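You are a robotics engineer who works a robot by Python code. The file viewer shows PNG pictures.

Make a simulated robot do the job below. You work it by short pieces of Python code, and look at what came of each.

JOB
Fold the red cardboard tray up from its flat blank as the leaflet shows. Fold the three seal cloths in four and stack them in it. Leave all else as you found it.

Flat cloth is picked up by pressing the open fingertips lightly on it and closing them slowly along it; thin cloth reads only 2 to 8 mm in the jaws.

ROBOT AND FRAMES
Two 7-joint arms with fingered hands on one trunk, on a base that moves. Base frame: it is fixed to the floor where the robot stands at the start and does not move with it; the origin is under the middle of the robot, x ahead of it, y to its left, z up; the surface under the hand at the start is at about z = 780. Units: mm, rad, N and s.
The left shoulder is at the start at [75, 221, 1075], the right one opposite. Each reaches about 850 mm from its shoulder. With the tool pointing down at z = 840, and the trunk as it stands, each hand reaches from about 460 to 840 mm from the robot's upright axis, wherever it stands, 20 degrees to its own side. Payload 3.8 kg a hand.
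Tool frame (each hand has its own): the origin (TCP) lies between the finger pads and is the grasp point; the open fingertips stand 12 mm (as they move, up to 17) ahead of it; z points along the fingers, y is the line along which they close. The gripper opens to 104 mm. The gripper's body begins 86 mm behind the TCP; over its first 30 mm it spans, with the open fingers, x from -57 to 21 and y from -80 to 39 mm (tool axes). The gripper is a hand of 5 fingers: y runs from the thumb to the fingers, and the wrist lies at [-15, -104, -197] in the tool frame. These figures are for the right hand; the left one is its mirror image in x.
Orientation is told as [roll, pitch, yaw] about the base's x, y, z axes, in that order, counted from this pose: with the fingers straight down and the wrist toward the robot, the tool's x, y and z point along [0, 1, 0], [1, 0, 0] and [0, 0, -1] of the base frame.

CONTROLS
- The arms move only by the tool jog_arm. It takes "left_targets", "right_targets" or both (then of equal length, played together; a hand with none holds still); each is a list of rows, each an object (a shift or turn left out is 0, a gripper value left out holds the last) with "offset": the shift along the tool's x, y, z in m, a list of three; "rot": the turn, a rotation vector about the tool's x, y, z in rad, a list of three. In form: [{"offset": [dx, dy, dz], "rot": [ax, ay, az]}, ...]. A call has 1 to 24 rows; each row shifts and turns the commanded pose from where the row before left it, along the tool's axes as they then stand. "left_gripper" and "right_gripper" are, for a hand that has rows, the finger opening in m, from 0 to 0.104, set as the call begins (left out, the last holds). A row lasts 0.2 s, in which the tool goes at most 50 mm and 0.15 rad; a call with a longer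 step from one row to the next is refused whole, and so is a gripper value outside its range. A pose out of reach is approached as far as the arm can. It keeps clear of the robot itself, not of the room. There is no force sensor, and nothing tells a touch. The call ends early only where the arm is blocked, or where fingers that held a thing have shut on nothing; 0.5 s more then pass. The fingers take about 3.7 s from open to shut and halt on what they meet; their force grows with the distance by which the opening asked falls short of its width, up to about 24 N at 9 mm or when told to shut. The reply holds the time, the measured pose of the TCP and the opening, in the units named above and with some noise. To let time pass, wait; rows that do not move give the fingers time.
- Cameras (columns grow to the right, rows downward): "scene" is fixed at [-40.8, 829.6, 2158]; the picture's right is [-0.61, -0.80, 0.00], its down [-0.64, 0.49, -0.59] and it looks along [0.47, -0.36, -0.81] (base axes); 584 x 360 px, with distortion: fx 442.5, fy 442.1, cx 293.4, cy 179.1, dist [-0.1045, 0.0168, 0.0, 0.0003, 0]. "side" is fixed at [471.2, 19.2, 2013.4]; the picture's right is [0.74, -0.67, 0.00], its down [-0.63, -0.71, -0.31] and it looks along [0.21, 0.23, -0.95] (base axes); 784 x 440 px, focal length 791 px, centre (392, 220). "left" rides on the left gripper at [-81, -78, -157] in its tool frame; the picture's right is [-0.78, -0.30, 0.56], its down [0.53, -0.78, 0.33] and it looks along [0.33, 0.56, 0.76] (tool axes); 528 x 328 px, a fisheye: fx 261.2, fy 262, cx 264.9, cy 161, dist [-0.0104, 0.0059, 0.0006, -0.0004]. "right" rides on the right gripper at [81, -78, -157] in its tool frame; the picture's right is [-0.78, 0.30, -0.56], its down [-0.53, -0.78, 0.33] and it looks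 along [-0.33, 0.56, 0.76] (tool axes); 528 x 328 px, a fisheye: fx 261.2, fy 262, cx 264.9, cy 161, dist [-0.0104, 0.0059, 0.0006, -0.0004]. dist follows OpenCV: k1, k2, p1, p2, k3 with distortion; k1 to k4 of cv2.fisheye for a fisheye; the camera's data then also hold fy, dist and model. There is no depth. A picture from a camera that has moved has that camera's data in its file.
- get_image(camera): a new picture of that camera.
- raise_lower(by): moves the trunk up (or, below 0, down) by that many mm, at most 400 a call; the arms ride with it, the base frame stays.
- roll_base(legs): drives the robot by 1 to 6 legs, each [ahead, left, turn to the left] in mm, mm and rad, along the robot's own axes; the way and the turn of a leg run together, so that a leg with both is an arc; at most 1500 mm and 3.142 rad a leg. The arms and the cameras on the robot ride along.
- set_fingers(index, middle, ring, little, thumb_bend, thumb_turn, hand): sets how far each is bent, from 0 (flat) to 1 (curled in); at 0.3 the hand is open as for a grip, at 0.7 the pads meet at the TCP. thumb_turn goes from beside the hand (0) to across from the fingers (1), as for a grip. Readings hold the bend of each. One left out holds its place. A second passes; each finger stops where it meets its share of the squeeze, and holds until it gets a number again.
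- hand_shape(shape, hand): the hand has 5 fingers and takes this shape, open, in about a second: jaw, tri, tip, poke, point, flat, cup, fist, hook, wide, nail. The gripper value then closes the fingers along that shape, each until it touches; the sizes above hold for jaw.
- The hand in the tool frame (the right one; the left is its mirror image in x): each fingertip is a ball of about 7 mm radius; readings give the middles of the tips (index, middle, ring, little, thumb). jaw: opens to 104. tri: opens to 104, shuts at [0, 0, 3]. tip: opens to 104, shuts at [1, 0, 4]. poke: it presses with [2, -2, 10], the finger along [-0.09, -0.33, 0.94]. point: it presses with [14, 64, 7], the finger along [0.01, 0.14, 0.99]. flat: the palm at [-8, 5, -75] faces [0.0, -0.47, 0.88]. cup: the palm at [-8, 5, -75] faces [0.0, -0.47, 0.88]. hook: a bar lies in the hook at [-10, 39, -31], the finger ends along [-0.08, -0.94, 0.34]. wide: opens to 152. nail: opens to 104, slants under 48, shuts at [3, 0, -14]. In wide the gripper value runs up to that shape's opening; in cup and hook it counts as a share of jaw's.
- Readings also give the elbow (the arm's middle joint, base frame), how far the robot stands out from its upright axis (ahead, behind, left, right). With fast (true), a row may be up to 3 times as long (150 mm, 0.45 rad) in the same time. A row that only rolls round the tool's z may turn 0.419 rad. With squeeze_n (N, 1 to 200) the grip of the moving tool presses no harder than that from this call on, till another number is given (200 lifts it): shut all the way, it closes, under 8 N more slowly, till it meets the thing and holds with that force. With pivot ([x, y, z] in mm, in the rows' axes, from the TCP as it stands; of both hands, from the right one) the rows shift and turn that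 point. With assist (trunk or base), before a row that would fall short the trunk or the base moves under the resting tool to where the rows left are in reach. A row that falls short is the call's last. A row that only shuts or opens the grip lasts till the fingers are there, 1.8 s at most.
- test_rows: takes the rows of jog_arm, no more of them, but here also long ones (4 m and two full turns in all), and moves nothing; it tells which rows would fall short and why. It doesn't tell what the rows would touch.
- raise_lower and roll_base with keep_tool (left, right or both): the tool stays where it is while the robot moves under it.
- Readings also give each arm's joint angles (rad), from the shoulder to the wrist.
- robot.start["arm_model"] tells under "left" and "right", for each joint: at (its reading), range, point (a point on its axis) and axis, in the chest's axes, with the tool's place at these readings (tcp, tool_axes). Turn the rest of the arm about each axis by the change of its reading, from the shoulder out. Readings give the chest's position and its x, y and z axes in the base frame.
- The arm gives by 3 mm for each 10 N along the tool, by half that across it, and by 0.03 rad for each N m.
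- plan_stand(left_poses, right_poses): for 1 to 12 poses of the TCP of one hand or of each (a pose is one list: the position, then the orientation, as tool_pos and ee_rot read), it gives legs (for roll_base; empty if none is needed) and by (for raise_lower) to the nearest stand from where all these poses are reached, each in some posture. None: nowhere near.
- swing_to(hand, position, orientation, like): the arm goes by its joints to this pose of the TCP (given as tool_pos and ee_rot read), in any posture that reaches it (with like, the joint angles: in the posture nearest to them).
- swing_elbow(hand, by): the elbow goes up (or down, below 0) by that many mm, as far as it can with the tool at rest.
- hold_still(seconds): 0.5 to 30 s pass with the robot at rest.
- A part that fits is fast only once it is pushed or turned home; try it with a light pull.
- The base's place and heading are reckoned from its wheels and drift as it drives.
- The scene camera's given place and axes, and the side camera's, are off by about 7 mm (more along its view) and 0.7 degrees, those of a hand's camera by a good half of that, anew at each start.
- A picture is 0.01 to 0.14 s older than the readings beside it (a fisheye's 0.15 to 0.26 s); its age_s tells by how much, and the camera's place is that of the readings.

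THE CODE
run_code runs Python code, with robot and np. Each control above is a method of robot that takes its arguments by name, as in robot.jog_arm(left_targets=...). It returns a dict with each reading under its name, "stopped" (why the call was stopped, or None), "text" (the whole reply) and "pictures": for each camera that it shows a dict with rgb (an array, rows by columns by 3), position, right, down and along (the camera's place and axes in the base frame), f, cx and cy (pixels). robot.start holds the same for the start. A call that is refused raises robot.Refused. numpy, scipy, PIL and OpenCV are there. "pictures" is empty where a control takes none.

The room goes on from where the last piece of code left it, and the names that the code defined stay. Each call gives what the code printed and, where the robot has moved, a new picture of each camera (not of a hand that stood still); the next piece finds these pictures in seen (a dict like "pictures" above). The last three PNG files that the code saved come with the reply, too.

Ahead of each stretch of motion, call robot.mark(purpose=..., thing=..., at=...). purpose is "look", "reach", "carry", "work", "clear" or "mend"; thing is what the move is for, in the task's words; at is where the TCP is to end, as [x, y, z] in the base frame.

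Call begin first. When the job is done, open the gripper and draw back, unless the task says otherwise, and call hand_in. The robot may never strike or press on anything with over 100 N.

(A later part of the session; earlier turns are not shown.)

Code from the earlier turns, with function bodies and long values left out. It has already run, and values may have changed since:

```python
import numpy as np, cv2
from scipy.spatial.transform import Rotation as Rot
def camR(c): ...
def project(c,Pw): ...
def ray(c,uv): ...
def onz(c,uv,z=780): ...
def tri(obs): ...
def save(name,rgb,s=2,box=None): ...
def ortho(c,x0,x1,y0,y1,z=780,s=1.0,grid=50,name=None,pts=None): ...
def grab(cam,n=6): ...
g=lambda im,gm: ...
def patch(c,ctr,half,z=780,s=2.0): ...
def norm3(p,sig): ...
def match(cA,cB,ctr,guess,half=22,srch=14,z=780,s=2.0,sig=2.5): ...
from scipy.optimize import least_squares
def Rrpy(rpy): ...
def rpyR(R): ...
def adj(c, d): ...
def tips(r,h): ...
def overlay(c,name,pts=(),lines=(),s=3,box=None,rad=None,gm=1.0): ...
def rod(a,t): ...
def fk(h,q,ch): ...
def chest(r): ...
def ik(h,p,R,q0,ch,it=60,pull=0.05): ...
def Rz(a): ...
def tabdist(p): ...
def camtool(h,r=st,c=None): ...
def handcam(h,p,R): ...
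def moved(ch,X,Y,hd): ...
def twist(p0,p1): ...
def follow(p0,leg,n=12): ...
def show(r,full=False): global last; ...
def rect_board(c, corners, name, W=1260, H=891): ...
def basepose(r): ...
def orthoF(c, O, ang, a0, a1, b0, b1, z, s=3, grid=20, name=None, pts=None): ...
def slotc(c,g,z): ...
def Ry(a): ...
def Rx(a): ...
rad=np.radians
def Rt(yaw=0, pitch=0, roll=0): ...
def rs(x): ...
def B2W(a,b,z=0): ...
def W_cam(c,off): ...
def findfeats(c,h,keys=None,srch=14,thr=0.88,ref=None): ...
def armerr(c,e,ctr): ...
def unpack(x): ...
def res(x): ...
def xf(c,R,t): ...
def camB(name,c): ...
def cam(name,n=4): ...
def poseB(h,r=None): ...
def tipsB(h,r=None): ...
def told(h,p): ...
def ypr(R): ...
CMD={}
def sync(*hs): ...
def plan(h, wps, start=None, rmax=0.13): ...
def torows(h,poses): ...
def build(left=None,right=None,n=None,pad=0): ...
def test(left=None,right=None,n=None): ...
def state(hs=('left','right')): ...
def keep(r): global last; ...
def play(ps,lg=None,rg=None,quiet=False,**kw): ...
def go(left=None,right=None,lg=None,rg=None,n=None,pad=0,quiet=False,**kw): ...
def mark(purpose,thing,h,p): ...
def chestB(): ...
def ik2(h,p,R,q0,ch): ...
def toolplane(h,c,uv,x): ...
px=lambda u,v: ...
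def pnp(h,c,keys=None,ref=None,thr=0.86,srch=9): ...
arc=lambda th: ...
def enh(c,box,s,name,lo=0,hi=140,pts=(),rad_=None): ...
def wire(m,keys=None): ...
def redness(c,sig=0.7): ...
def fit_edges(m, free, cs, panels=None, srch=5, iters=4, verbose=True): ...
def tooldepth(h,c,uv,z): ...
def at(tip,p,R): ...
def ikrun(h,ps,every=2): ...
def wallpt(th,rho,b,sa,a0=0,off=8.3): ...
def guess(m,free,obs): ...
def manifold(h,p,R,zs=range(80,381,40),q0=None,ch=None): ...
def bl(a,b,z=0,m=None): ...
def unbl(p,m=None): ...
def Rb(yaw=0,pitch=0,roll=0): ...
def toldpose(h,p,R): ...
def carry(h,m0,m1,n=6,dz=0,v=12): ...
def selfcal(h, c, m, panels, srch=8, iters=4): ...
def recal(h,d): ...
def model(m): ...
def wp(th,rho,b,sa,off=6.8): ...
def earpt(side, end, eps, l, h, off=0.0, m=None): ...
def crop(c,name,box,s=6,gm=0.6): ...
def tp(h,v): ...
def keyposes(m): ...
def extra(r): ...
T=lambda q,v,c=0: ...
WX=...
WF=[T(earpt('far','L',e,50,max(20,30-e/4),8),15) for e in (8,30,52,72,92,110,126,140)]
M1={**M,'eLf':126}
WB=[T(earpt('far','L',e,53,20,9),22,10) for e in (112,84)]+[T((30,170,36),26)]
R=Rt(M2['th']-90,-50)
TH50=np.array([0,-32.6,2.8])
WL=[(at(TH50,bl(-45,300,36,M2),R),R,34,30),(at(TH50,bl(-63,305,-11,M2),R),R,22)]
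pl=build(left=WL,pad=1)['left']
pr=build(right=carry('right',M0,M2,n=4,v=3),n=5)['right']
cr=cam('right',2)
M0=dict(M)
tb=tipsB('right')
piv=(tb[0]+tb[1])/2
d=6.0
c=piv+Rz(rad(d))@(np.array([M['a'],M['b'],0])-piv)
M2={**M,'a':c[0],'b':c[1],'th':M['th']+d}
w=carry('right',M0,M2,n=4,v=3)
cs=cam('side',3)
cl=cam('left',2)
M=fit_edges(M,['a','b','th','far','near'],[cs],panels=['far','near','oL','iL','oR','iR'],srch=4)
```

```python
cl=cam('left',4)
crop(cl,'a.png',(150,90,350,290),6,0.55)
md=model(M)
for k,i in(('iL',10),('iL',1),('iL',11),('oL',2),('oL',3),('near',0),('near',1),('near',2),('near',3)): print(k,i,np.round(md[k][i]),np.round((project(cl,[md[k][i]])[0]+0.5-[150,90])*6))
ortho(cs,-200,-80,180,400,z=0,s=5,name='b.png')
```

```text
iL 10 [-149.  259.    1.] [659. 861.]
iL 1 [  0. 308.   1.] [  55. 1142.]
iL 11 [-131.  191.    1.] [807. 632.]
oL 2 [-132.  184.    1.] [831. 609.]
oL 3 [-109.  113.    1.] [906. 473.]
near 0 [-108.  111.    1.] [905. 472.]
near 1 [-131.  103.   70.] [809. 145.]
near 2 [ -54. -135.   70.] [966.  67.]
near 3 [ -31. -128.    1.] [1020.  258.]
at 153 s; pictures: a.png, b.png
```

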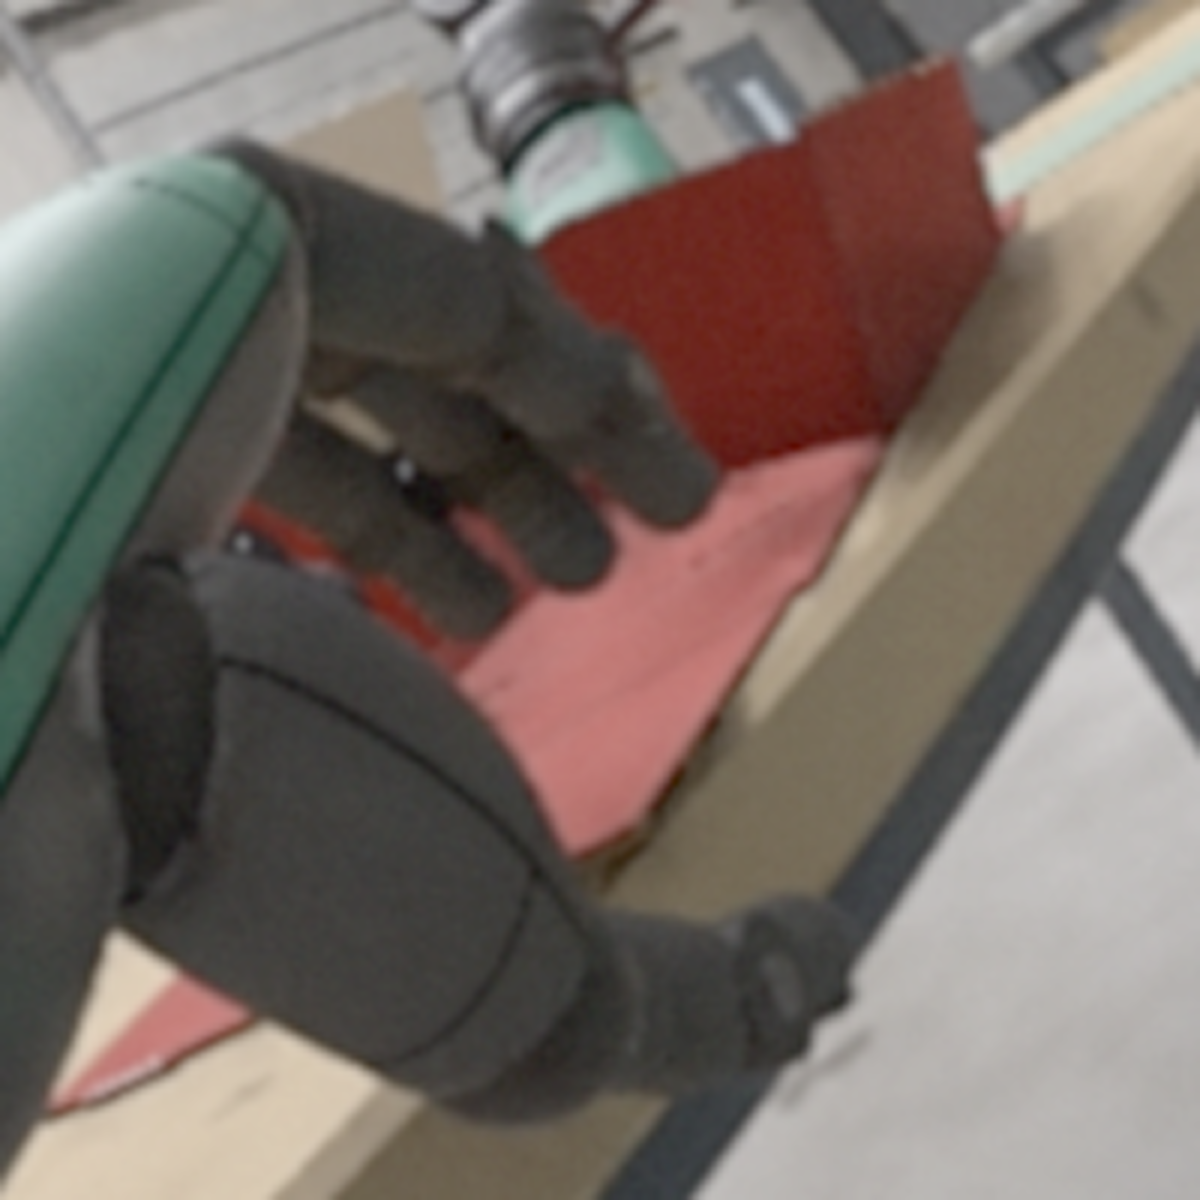

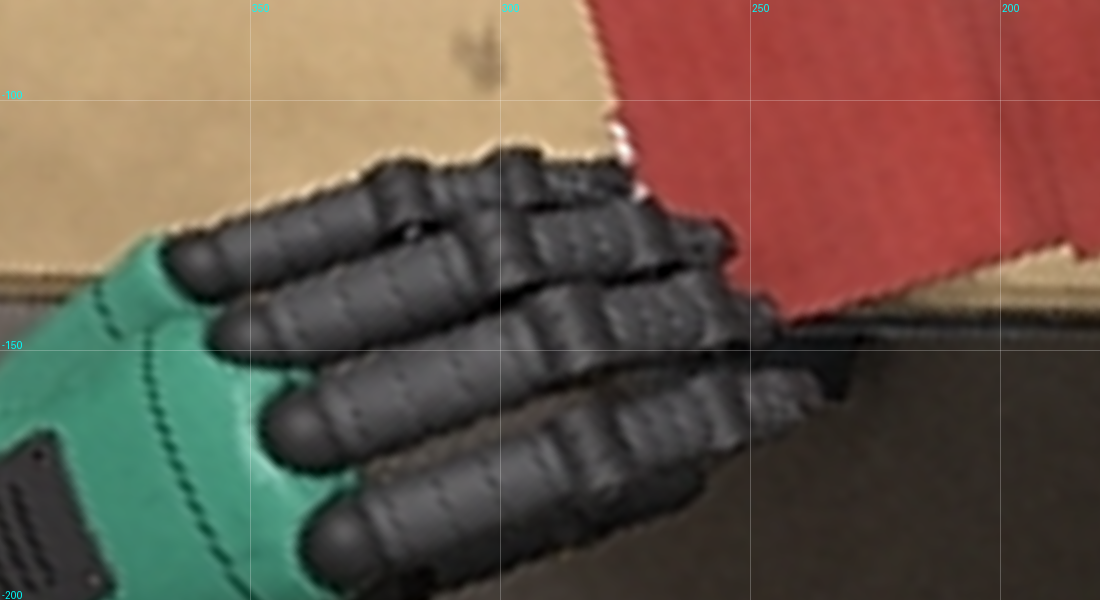

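```python
def camfit(c,X,uv,rot=0.5,pivot=None):
    X=np.array(X,float); uv=np.array(uv,float); pv=c['position'] if pivot is None else pivot
    def mk(x):
        Rm=Rot.from_rotvec(np.radians(x[3:])).as_matrix(); d=dict(c); d['position']=pv+Rm@(c['position']-pv)+x[:3]
        for k in('right','down','along'): d[k]=Rm@c[k]
        return d
    f=lambda x:np.r_[(project(mk(x),X)-uv).ravel()/0.5,x[:3]/4,x[3:]/rot]
    s=least_squares(f,np.zeros(6)); print('shift',np.round(s.x[:3],1),'turn',np.round(s.x[3:],2),'res',np.round(s.fun[:-6]*0.5,1)); return mk(s.x),s.x
X=[md['iL'][10],md['iL'][1],md['oL'][2],md['near'][0],md['near'][1],md['near'][2],md['near'][3]]
uv=np.array([(641,822),(45,1112),(811,583),(884,442),(803,133),(957,57),(1003,240)])/6+[150,90]-0.5
c2,x=camfit(cl,X,uv,pivot=tipsB('left')[4])
for nm,pts,z in(('top edge',[(345,1110),(285,1180),(1020,310),(1180,130)],0),('chamfer low',[(420,1110),(345,1180),(1030,340),(1190,175)],-3),('bottom',[(610,1195),(830,895),(1195,335)],-25)):
    print(nm,[np.round(onz(c2,np.array(u)/6+[150,90]-0.5,z)).tolist() for u in pts])
```

```text
shift [-3.1  3.9 -4. ] turn [ 0.17  0.54 -0.05] res [ 0.1  0.3  0.1 -0.5  0.4 -0.2  0.7  1.4 -1.4 -1.  -0.6 -0.5  0.7  0.8]
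top edge [[-135.0, 312.0, 0.0], [-138.0, 325.0, 0.0], [-103.0, 20.0, 0.0], [-100.0, -164.0, 0.0]]
chamfer low [[-147.0, 310.0, -3.0], [-144.0, 322.0, -3.0], [-119.0, 51.0, -3.0], [-134.0, -62.0, -3.0]]
bottom [[-155.0, 303.0, -25.0], [-154.0, 244.0, -25.0], [-150.0, 36.0, -25.0]]
at 153 s; pictures: none, as the robot has not moved
```

```python
recal('left',[-2.5,3,-3.5])
print(np.round(unbl(CMD['right'][0]),1))
W=[(bl(-8,-40,5),Rb(102,0),10,4),(bl(-47,-38,5),Rb(108,0),20,0),(bl(-73,-38,5),Rb(108,0),8)]
mark('work','blank of the red tray, pushed so the flap overhangs','right',W[-1][0])
go(right=W,pad=1)
cs=cam('side',3); cl=cam('left',2)
c=bl(-21,0,0); M2={**M,'a':c[0],'b':c[1],'th':M['th']+1.5}
M2=fit_edges(M2,['a','b','th'],[cs],panels=['far','near','oL','iL','oR','iR'],srch=9)
M2=fit_edges(M2,['a','b','th','far','near'],[cs],panels=['far','near','oL','iL','oR','iR'],srch=4)
print('corner',np.round(bl(-78.7,279.5,0,M2)),'thumb',np.round(unbl(tipsB('left')[4],M2)),'right tips',np.round(unbl(tipsB('right'),M2)))
overlay(cs,'a.png',tipsB('left'),wire(M2),s=3,box=(60,100,560,400))
overlay(cl,'c.png',tipsB('left'),wire(M2),s=4,box=(140,90,400,328))
```

```text
[ -3.6 -42.6 -10. ]
right p [-47.1 -40.6   5.2] ypr [1.256e+02 1.000e-01 2.000e-01] err [-0.5  0.5  0.2] [-0.2  0.1 -0.3] w 152.0 q [ 1.2   0.35 -0.86  1.26  1.53 -1.74 -1.44]
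   tips [[-99.6, 23.2, 20.2], [-86.6, 33.6, 18.4], [-73.1, 44.3, 21.2], [-55.3, 48.3, 42.3], [1.7, -109.3, 20.3]]
{'a': -9.6, 'b': 14.2, 'th': 20.8, 'far': 73.9, 'near': 70.3, 'tilt': 0, 'eLf': 72, 'eRf': 68, 'eRn': 72, 'eLn': 77} med 0.25 {'far': 67, 'near': 5, 'oL': 13, 'iL': 28, 'oR': 8, 'iR': 50}
{'a': -9.7, 'b': 14.1, 'th': 20.8, 'far': 73.5, 'near': 70.0, 'tilt': 0, 'eLf': 72, 'eRf': 68, 'eRn': 72, 'eLn': 77} med 0.21 {'far': 56, 'near': 9, 'oL': 22, 'iL': 26, 'oR': 9, 'iR': 50}
corner [-182.  248.    0.] thumb [-62. 303. -15.] right tips [[ -81.   40.   20.]
 [ -65.   46.   18.]
 [ -49.   51.   21.]
 [ -31.   48.   42.]
 [ -33. -119.   20.]]
at 155 s; pictures: scene, right, side, a.png, c.png
```

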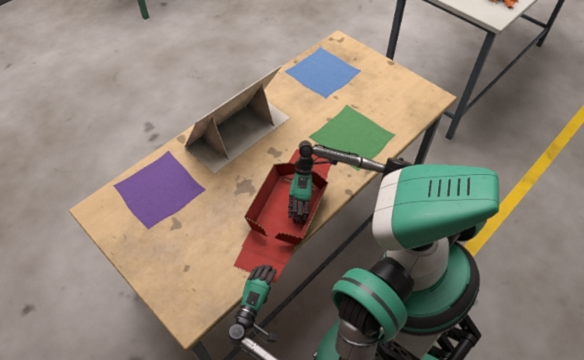

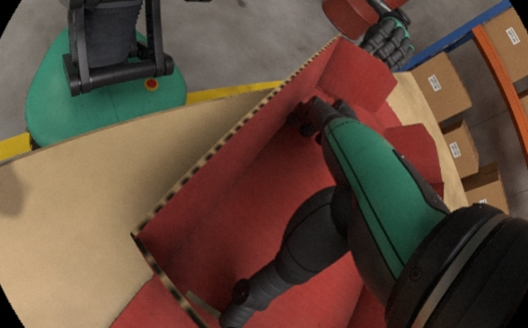

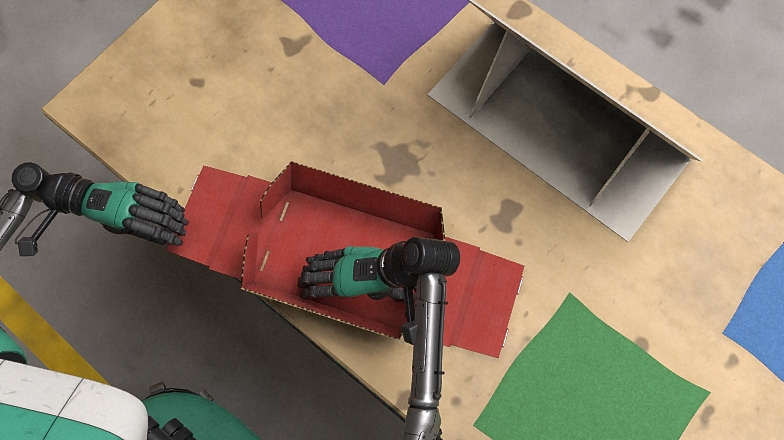

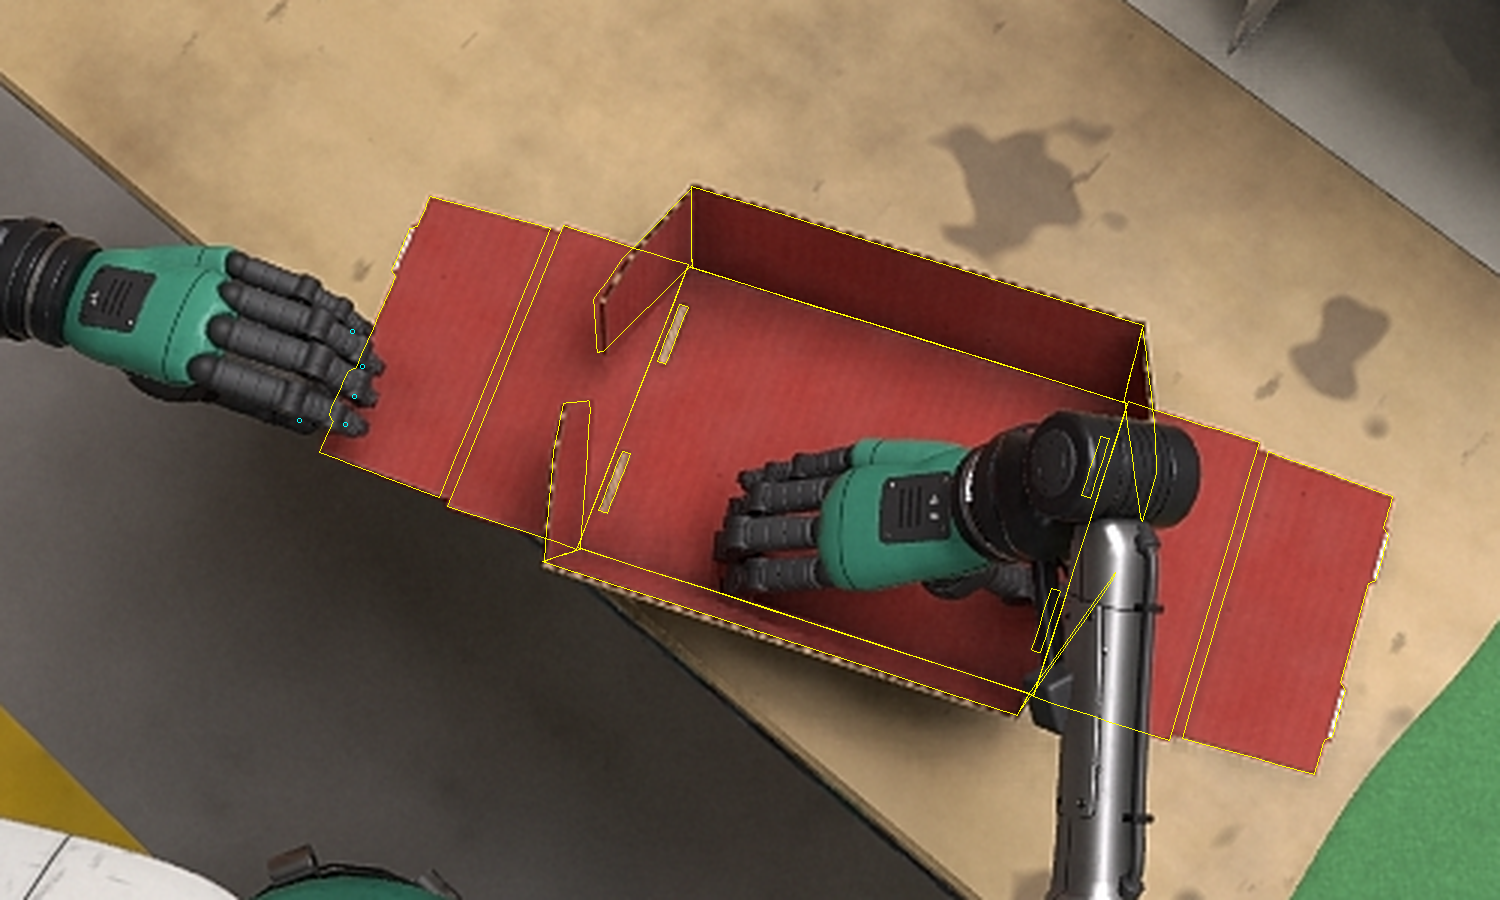

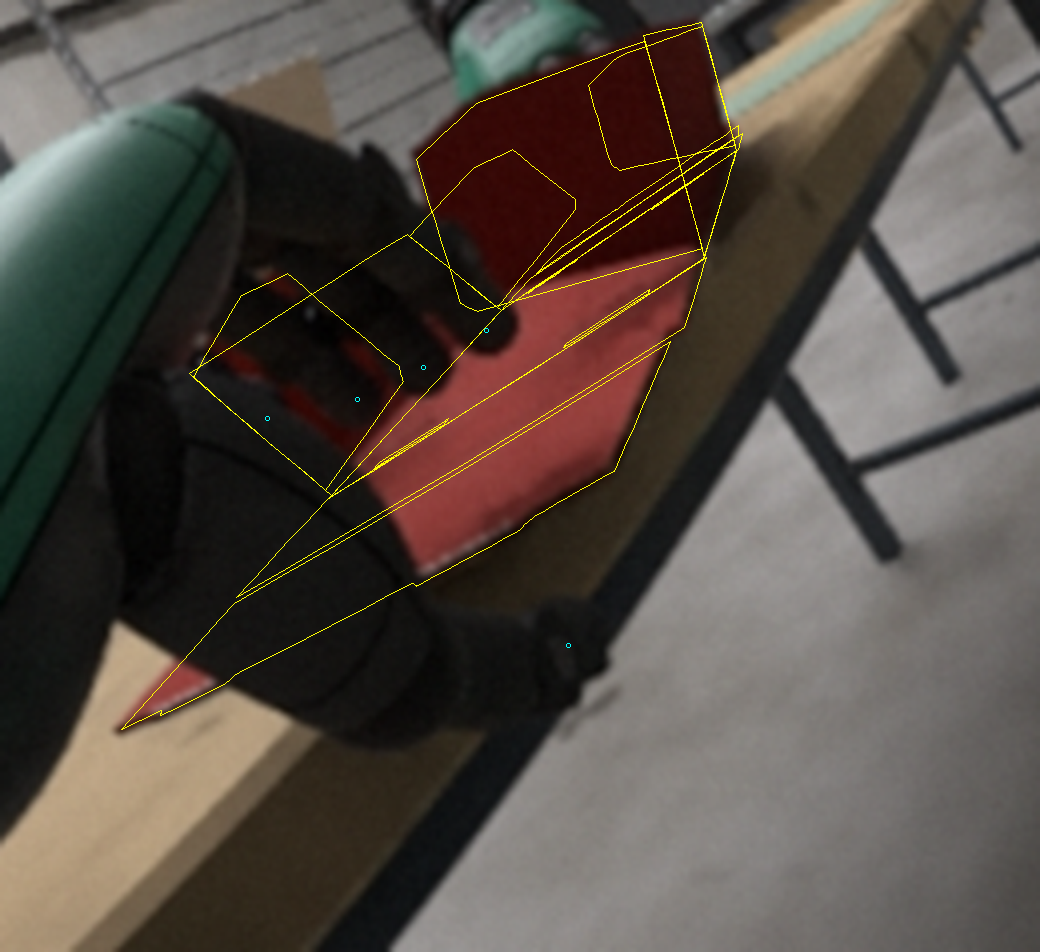

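```python
M=M2; R=Rb(-90,-50); T=lambda q,v,c=0,R=None:(at(TH50,bl(*q),R if R is not None else Rb(-90,-50)),R if R is not None else Rb(-90,-50),v,c)
dv=lambda t:np.array([np.cos(rad(t)),np.sin(rad(t))])
def flap(o,d,r,off=0):
    f=o+d; return np.array([128,1.5])+74.5*dv(o)+6*dv(o+d/2)+r*dv(f)+off*dv(f-90)
RH=Rb(97,0); WR=[(bl(-24,-43,3),RH,14,5),(bl(-22,-43,-9),RH,5)]
WL=[T((-64,262,-15),10)]
mark('reach','left end wall of the red tray','left',WL[-1][0])
go(left=WL,right=WR)
WU=[T((-64,263,0),10)]
for o,d in((10,10),(22,20),(35,30),(48,39),(60,46),(70,51),(80,55)):
    q=flap(o,d,53-7.5*max(0,rad(o+d-18)),8.5); print(o,d,np.round(q)); WU.append(T((-64,*q),18))
cl=cam('left',2); overlay(cl,'c.png',tipsB('left'),wire(M),s=4,box=(140,90,400,328))
r=test(left=WU)
```

```text
left p [-156.8  218.5   12. ] ypr [-68.9 -49.9   0. ] err [-1.  -0.3  0.2] [0.1 0.  0.3] w 50.7 q [-0.13  0.52  0.3   1.92  2.07 -1.27 -1.46]
   tips [[-153.4, 194.8, 34.2], [-139.0, 201.2, 35.2], [-124.3, 208.3, 37.5], [-113.6, 222.3, 45.5], [-163.4, 236.3, -15.5]]
right p [-15.3 -32.8  -3.6] ypr [117.6  -0.5  -0.6] err [-0.3  1.2  5.4] [ 0.7 -0.3 -0.2] w 152.0 q [ 1.22  0.3  -0.85  1.12  1.5  -1.66 -1.43]
   tips [[-59.8, 37.4, 12.5], [-45.5, 47.1, 12.7], [-29.4, 54.7, 13.7], [-11.4, 55.8, 35.0], [23.6, -107.4, 11.7]]
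10 10 [260.  26.]
22 20 [245.  60.]
35 30 [220.  88.]
48 39 [191. 106.]
60 46 [163. 114.]
70 51 [140. 116.]
80 55 [118. 113.]
14 rows: every row is in reach
left fingertips at the last pose, as now bent (base frame): [[575.0, 334.0, 942.0], [589.0, 343.0, 943.0], [602.0, 353.0, 945.0], [610.0, 368.0, 954.0], [558.0, 373.0, 893.0]]
at 156 s; pictures: scene, right, left, side, c.png
```

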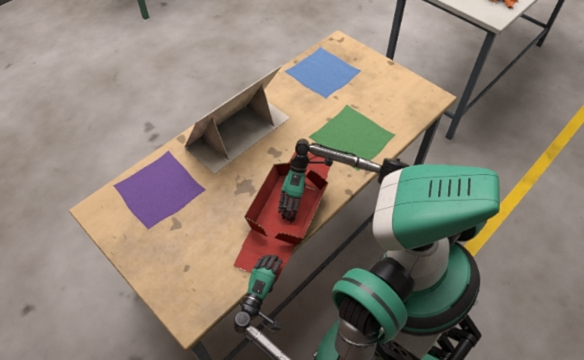

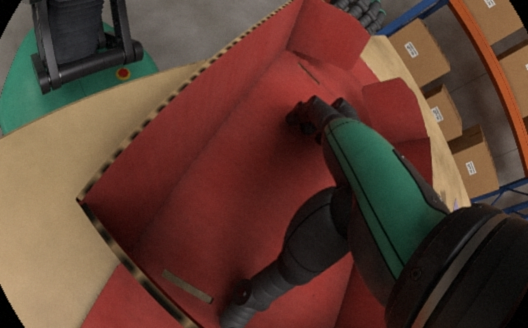

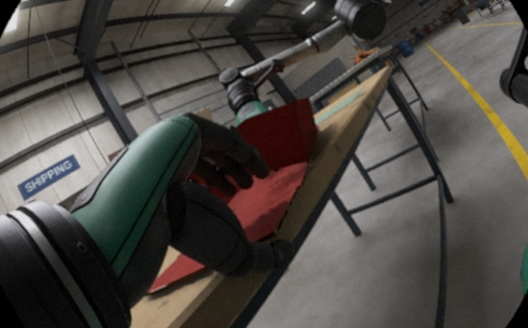

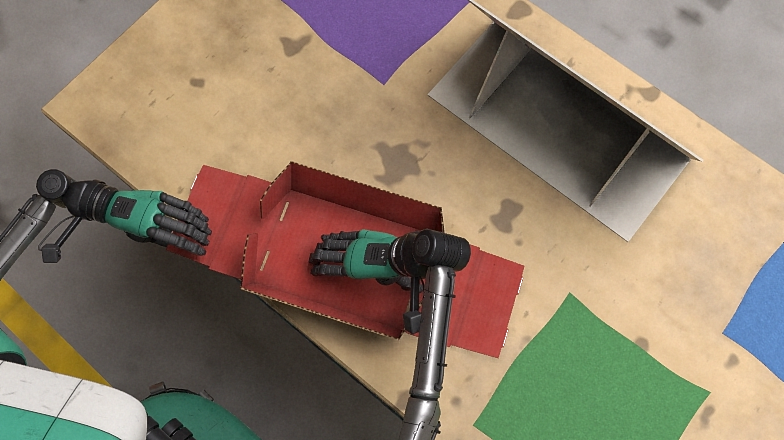

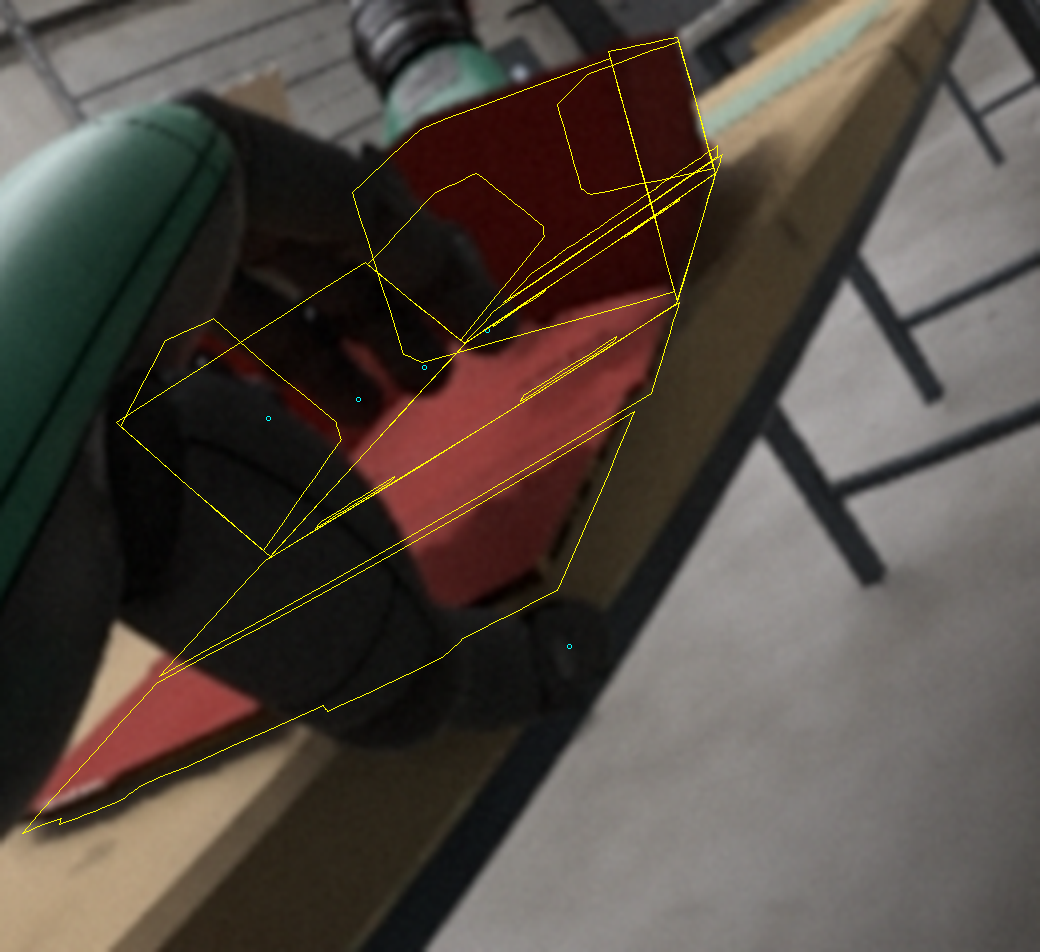

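```python
mark('work','left end wall of the red tray','left',WU[-1][0])
go(left=WU[:5],pad=1)
cs=cam('side',1); cl=cam('left',2); cr=cam('right',1)
M1={**M,'oL':48,'sL':19.5,'iL':19.5}
overlay(cs,'a.png',tipsB('left'),wire(M1),s=4,box=(100,120,400,350))
overlay(cr,'b.png',tipsB('left'),wire(M1),s=2)
overlay(cl,'c.png',tipsB('left'),wire(M1,['oL','iL','near','eLn']),s=2,gm=0.6)
```

```text
left p [-132.1  152.1  133.2] ypr [-69.  -49.9  -0.1] err [-1.5 -0.3  0.6] [0.1 0.1 0.1] w 50.7 q [ 0.04  0.67  0.2   2.19  1.99 -1.03 -1.04]
   tips [[-128.8, 128.3, 155.4], [-114.4, 134.7, 156.4], [-99.6, 141.7, 158.7], [-88.9, 155.7, 166.7], [-138.7, 169.9, 105.7]]
at 159 s; pictures: scene, left, side, a.png, b.png, c.png
```

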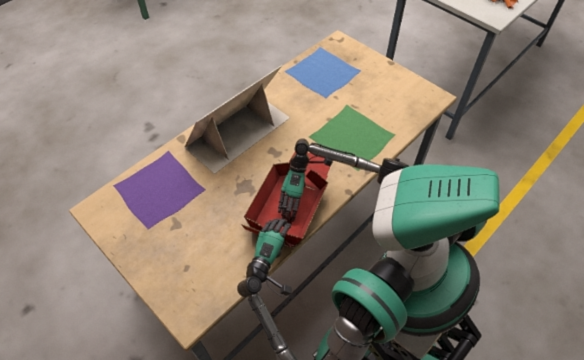

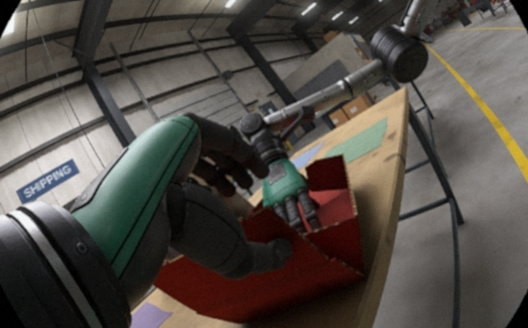

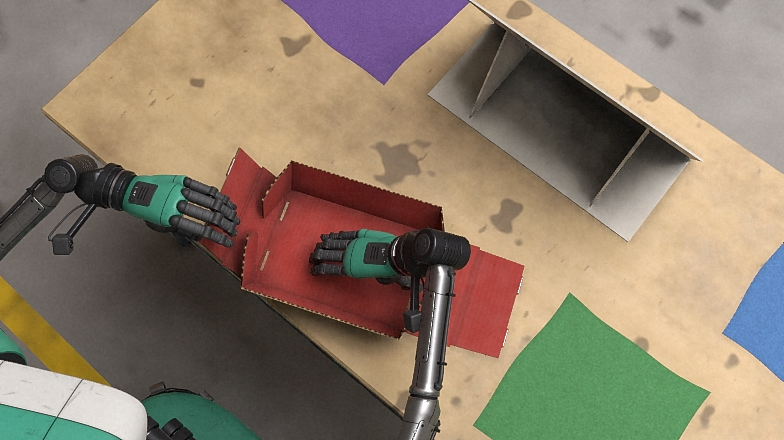

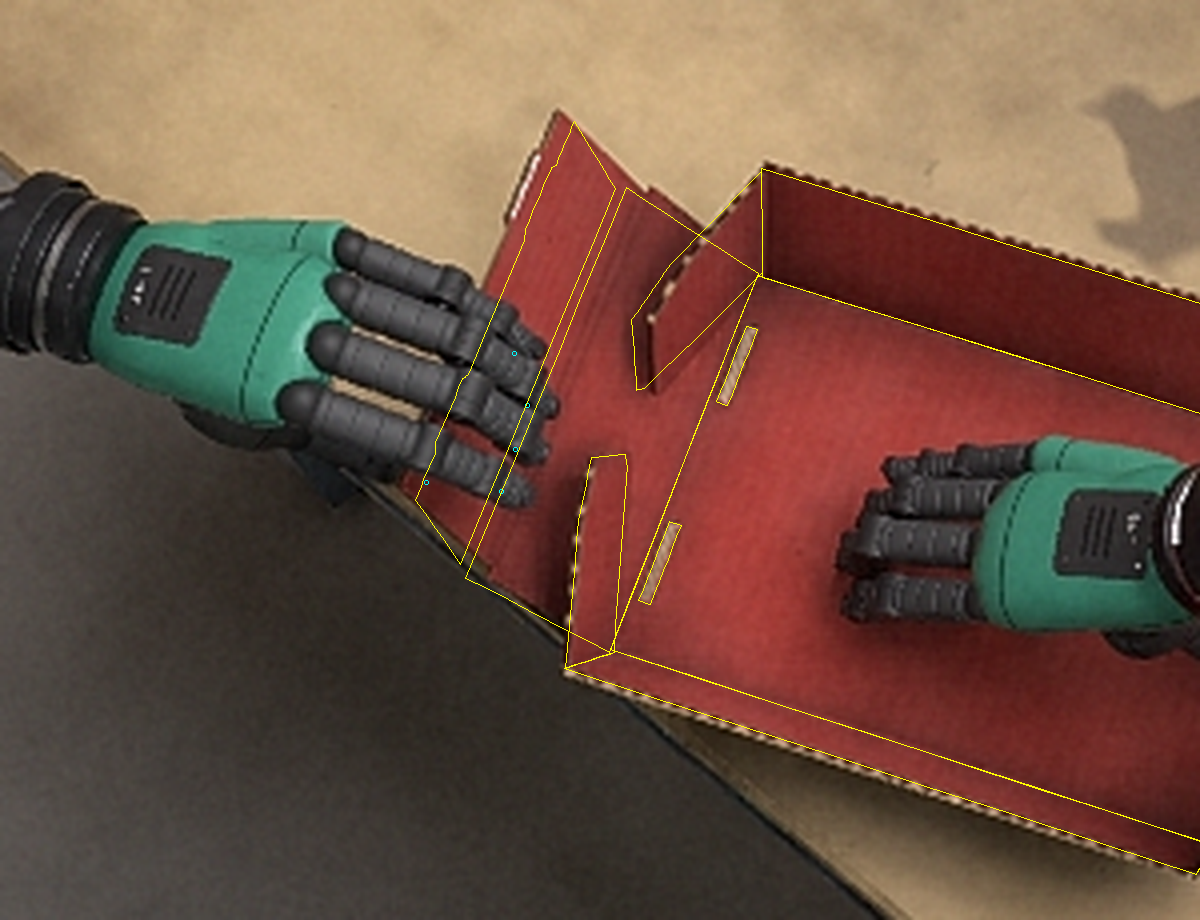

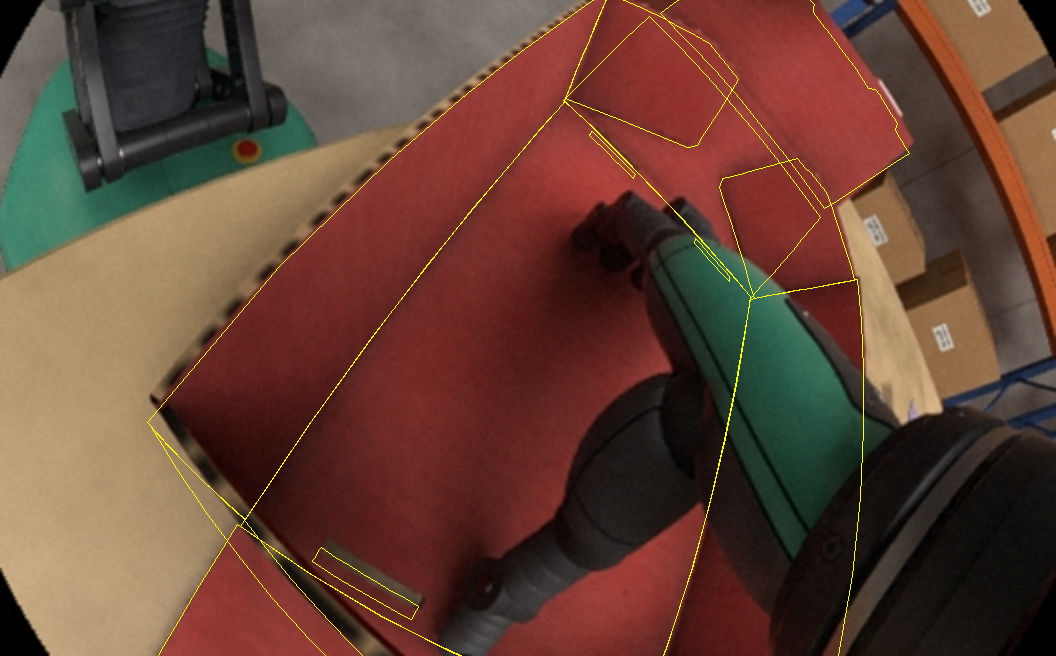

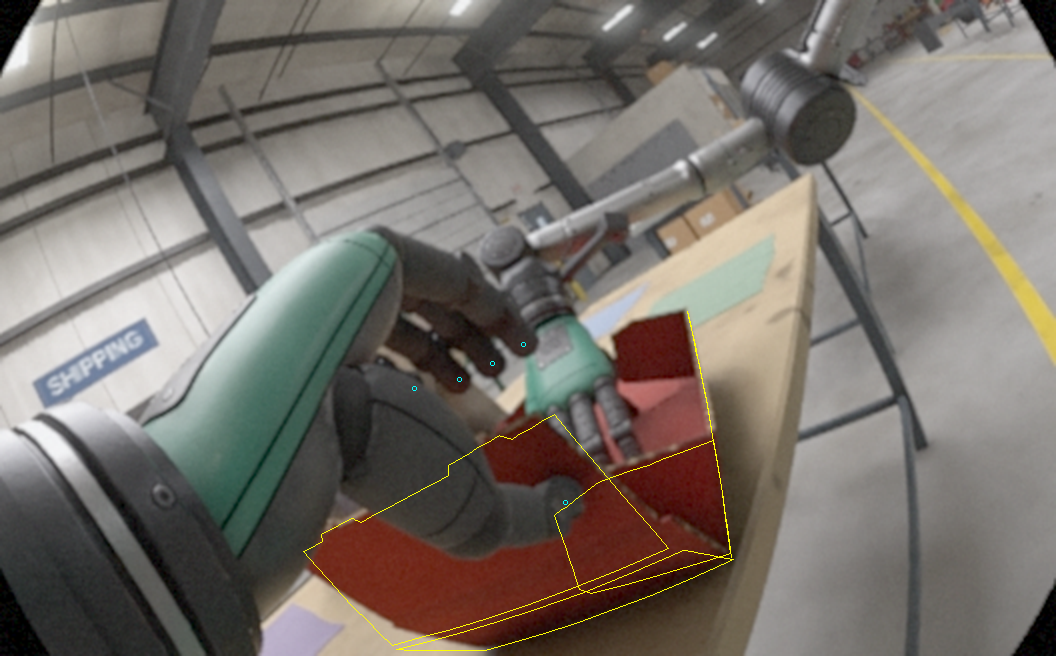

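```python
def flapfit(m,e,cs_,o,d,srch=6):
    # fits the outer wall's angle and the sum of the two top creases
    best=None
    m=fit_edges({**m,'o'+e:o,'s'+e:d/2,'i'+e:d/2},['o'+e,'s'+e,'i'+e],cs_,panels=['o'+e,'i'+e],srch=srch); return m
M1=flapfit(M,'L',[cs,cl,cr],57,20)
print('thumb',np.round(unbl(tipsB('left')[4]),1))
overlay(cs,'a.png',tipsB('left'),wire(M1),s=4,box=(100,120,400,350))
overlay(cl,'c.png',tipsB('left'),wire(M1,['oL','iL','near','eLn']),s=2,gm=0.6)
```

```text
{'a': -9.7, 'b': 14.1, 'th': 20.8, 'far': 73.5, 'near': 70.0, 'tilt': 0, 'eLf': 72, 'eRf': 68, 'eRn': 72, 'eLn': 77, 'oL': 59.9, 'sL': -9.2, 'iL': 22.8} med 0.44 {'oL': 21, 'iL': 51}
thumb [-65.4 191.4 105.7]
at 159 s; pictures: a.png, c.png
```

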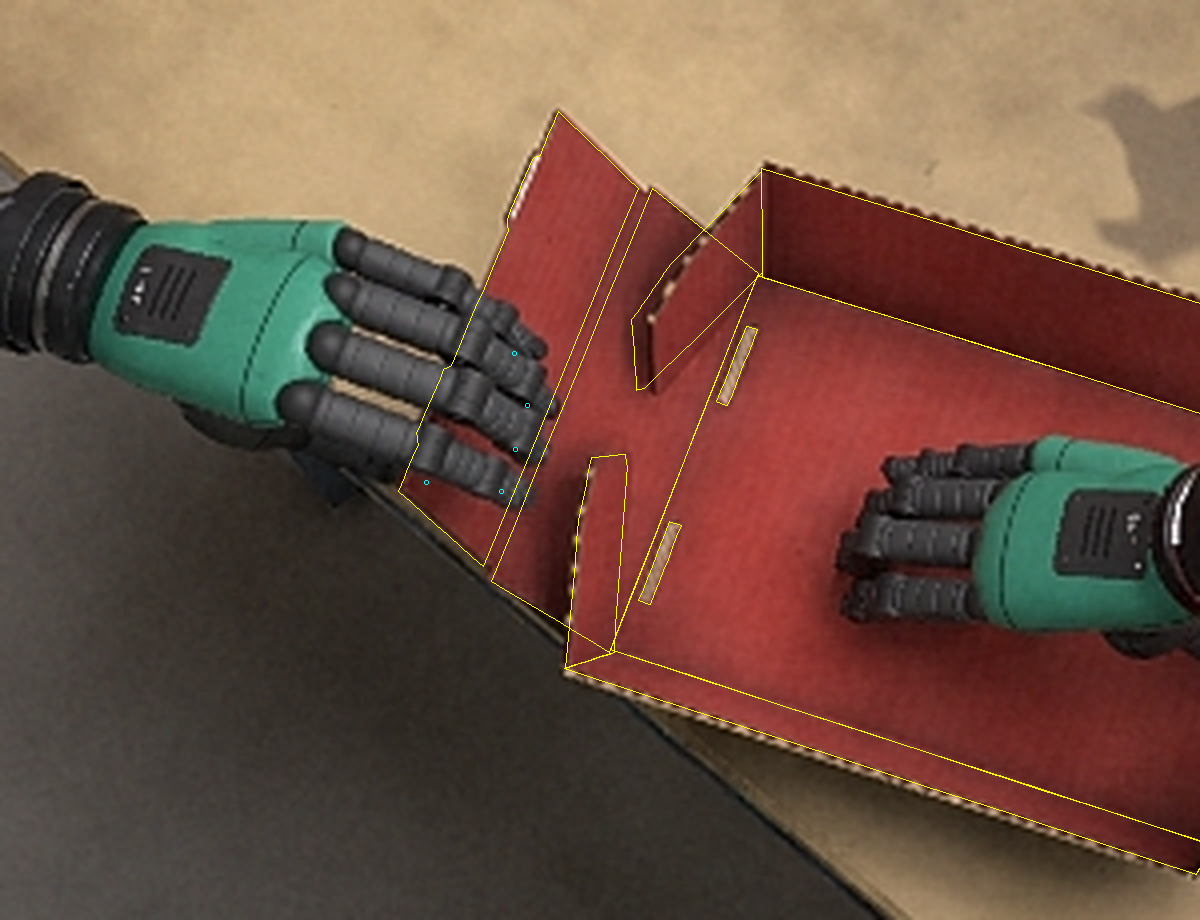

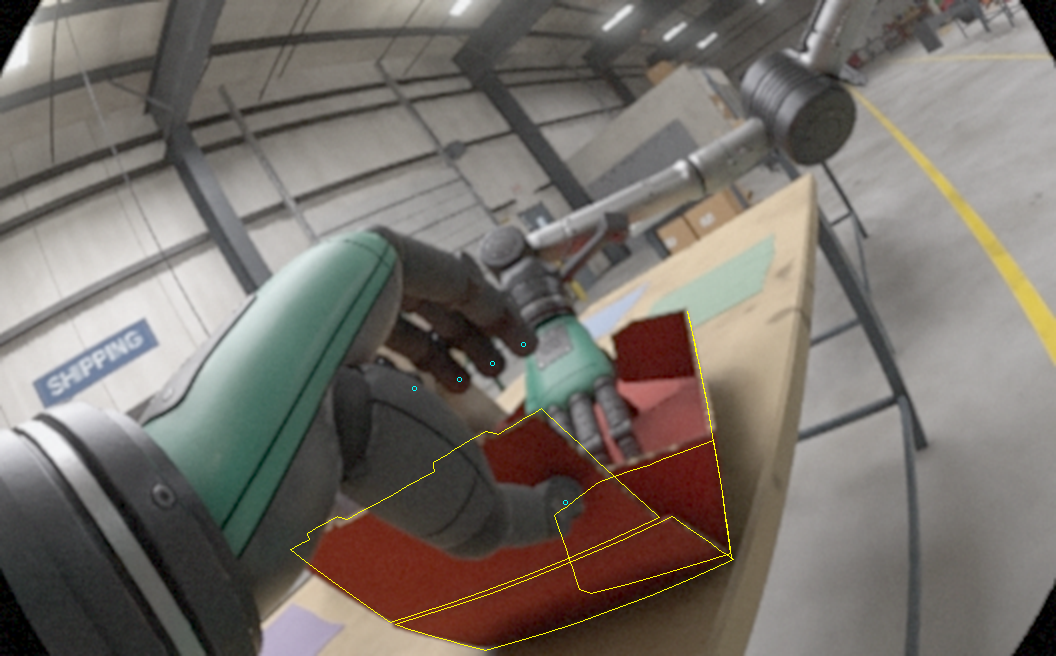

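```python
WU2=[T((-64,168,116),16),T((-64,145,121),16),T((-64,122,119),16)]
mark('work','left end wall of the red tray','left',WU2[-1][0])
go(left=WU2,pad=1); state(['right'])
cs=cam('side',2); cl=cam('left',2); cr=cam('right',2)
M1=flapfit({**M,'eLf':88,'eLn':88},'L',[cs,cl,cr],86,30,srch=8)
print('thumb',np.round(unbl(tipsB('left')[4]),1))
overlay(cs,'a.png',tipsB('left'),wire(M1),s=4,box=(100,120,400,350))
overlay(cr,'b.png',tipsB('left'),wire(M1),s=2)
overlay(cl,'c.png',tipsB('left'),wire(M1,['oL','iL','near','eLn']),s=2,gm=0.6)
```

```text
left p [-107.9   88.6  146.4] ypr [-69.1 -50.   -0.1] err [-1.8  0.7  0.6] [-0.   0.1  0. ] w 50.3 q [ 0.25  0.66 -0.06  2.19  1.82 -0.88 -0.9 ]
   tips [[-104.6, 64.8, 168.6], [-90.2, 71.2, 169.7], [-75.5, 78.2, 171.9], [-64.7, 92.2, 179.9], [-114.4, 106.3, 118.8]]
right p [-15.9 -31.6  -2.9] ypr [117.9  -0.7  -0.4] err [-0.9  2.3  6.1] [ 0.8 -0.   0.1] w 152.0 q [ 1.23  0.29 -0.85  1.11  1.5  -1.66 -1.43]
   tips [[-60.6, 38.3, 13.5], [-44.1, 47.1, 12.0], [-30.4, 55.7, 14.5], [-12.3, 56.9, 35.8], [23.2, -105.9, 10.8]]
{'a': -9.7, 'b': 14.1, 'th': 20.8, 'far': 73.5, 'near': 70.0, 'tilt': 0, 'eLf': 88, 'eRf': 68, 'eRn': 72, 'eLn': 88, 'oL': 97.8, 'sL': 6.0, 'iL': 0.3} med 1.96 {'oL': 22, 'iL': 53}
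thumb [-65.2 123.4 118.8]
at 160 s; pictures: scene, left, side, a.png, b.png, c.png
```

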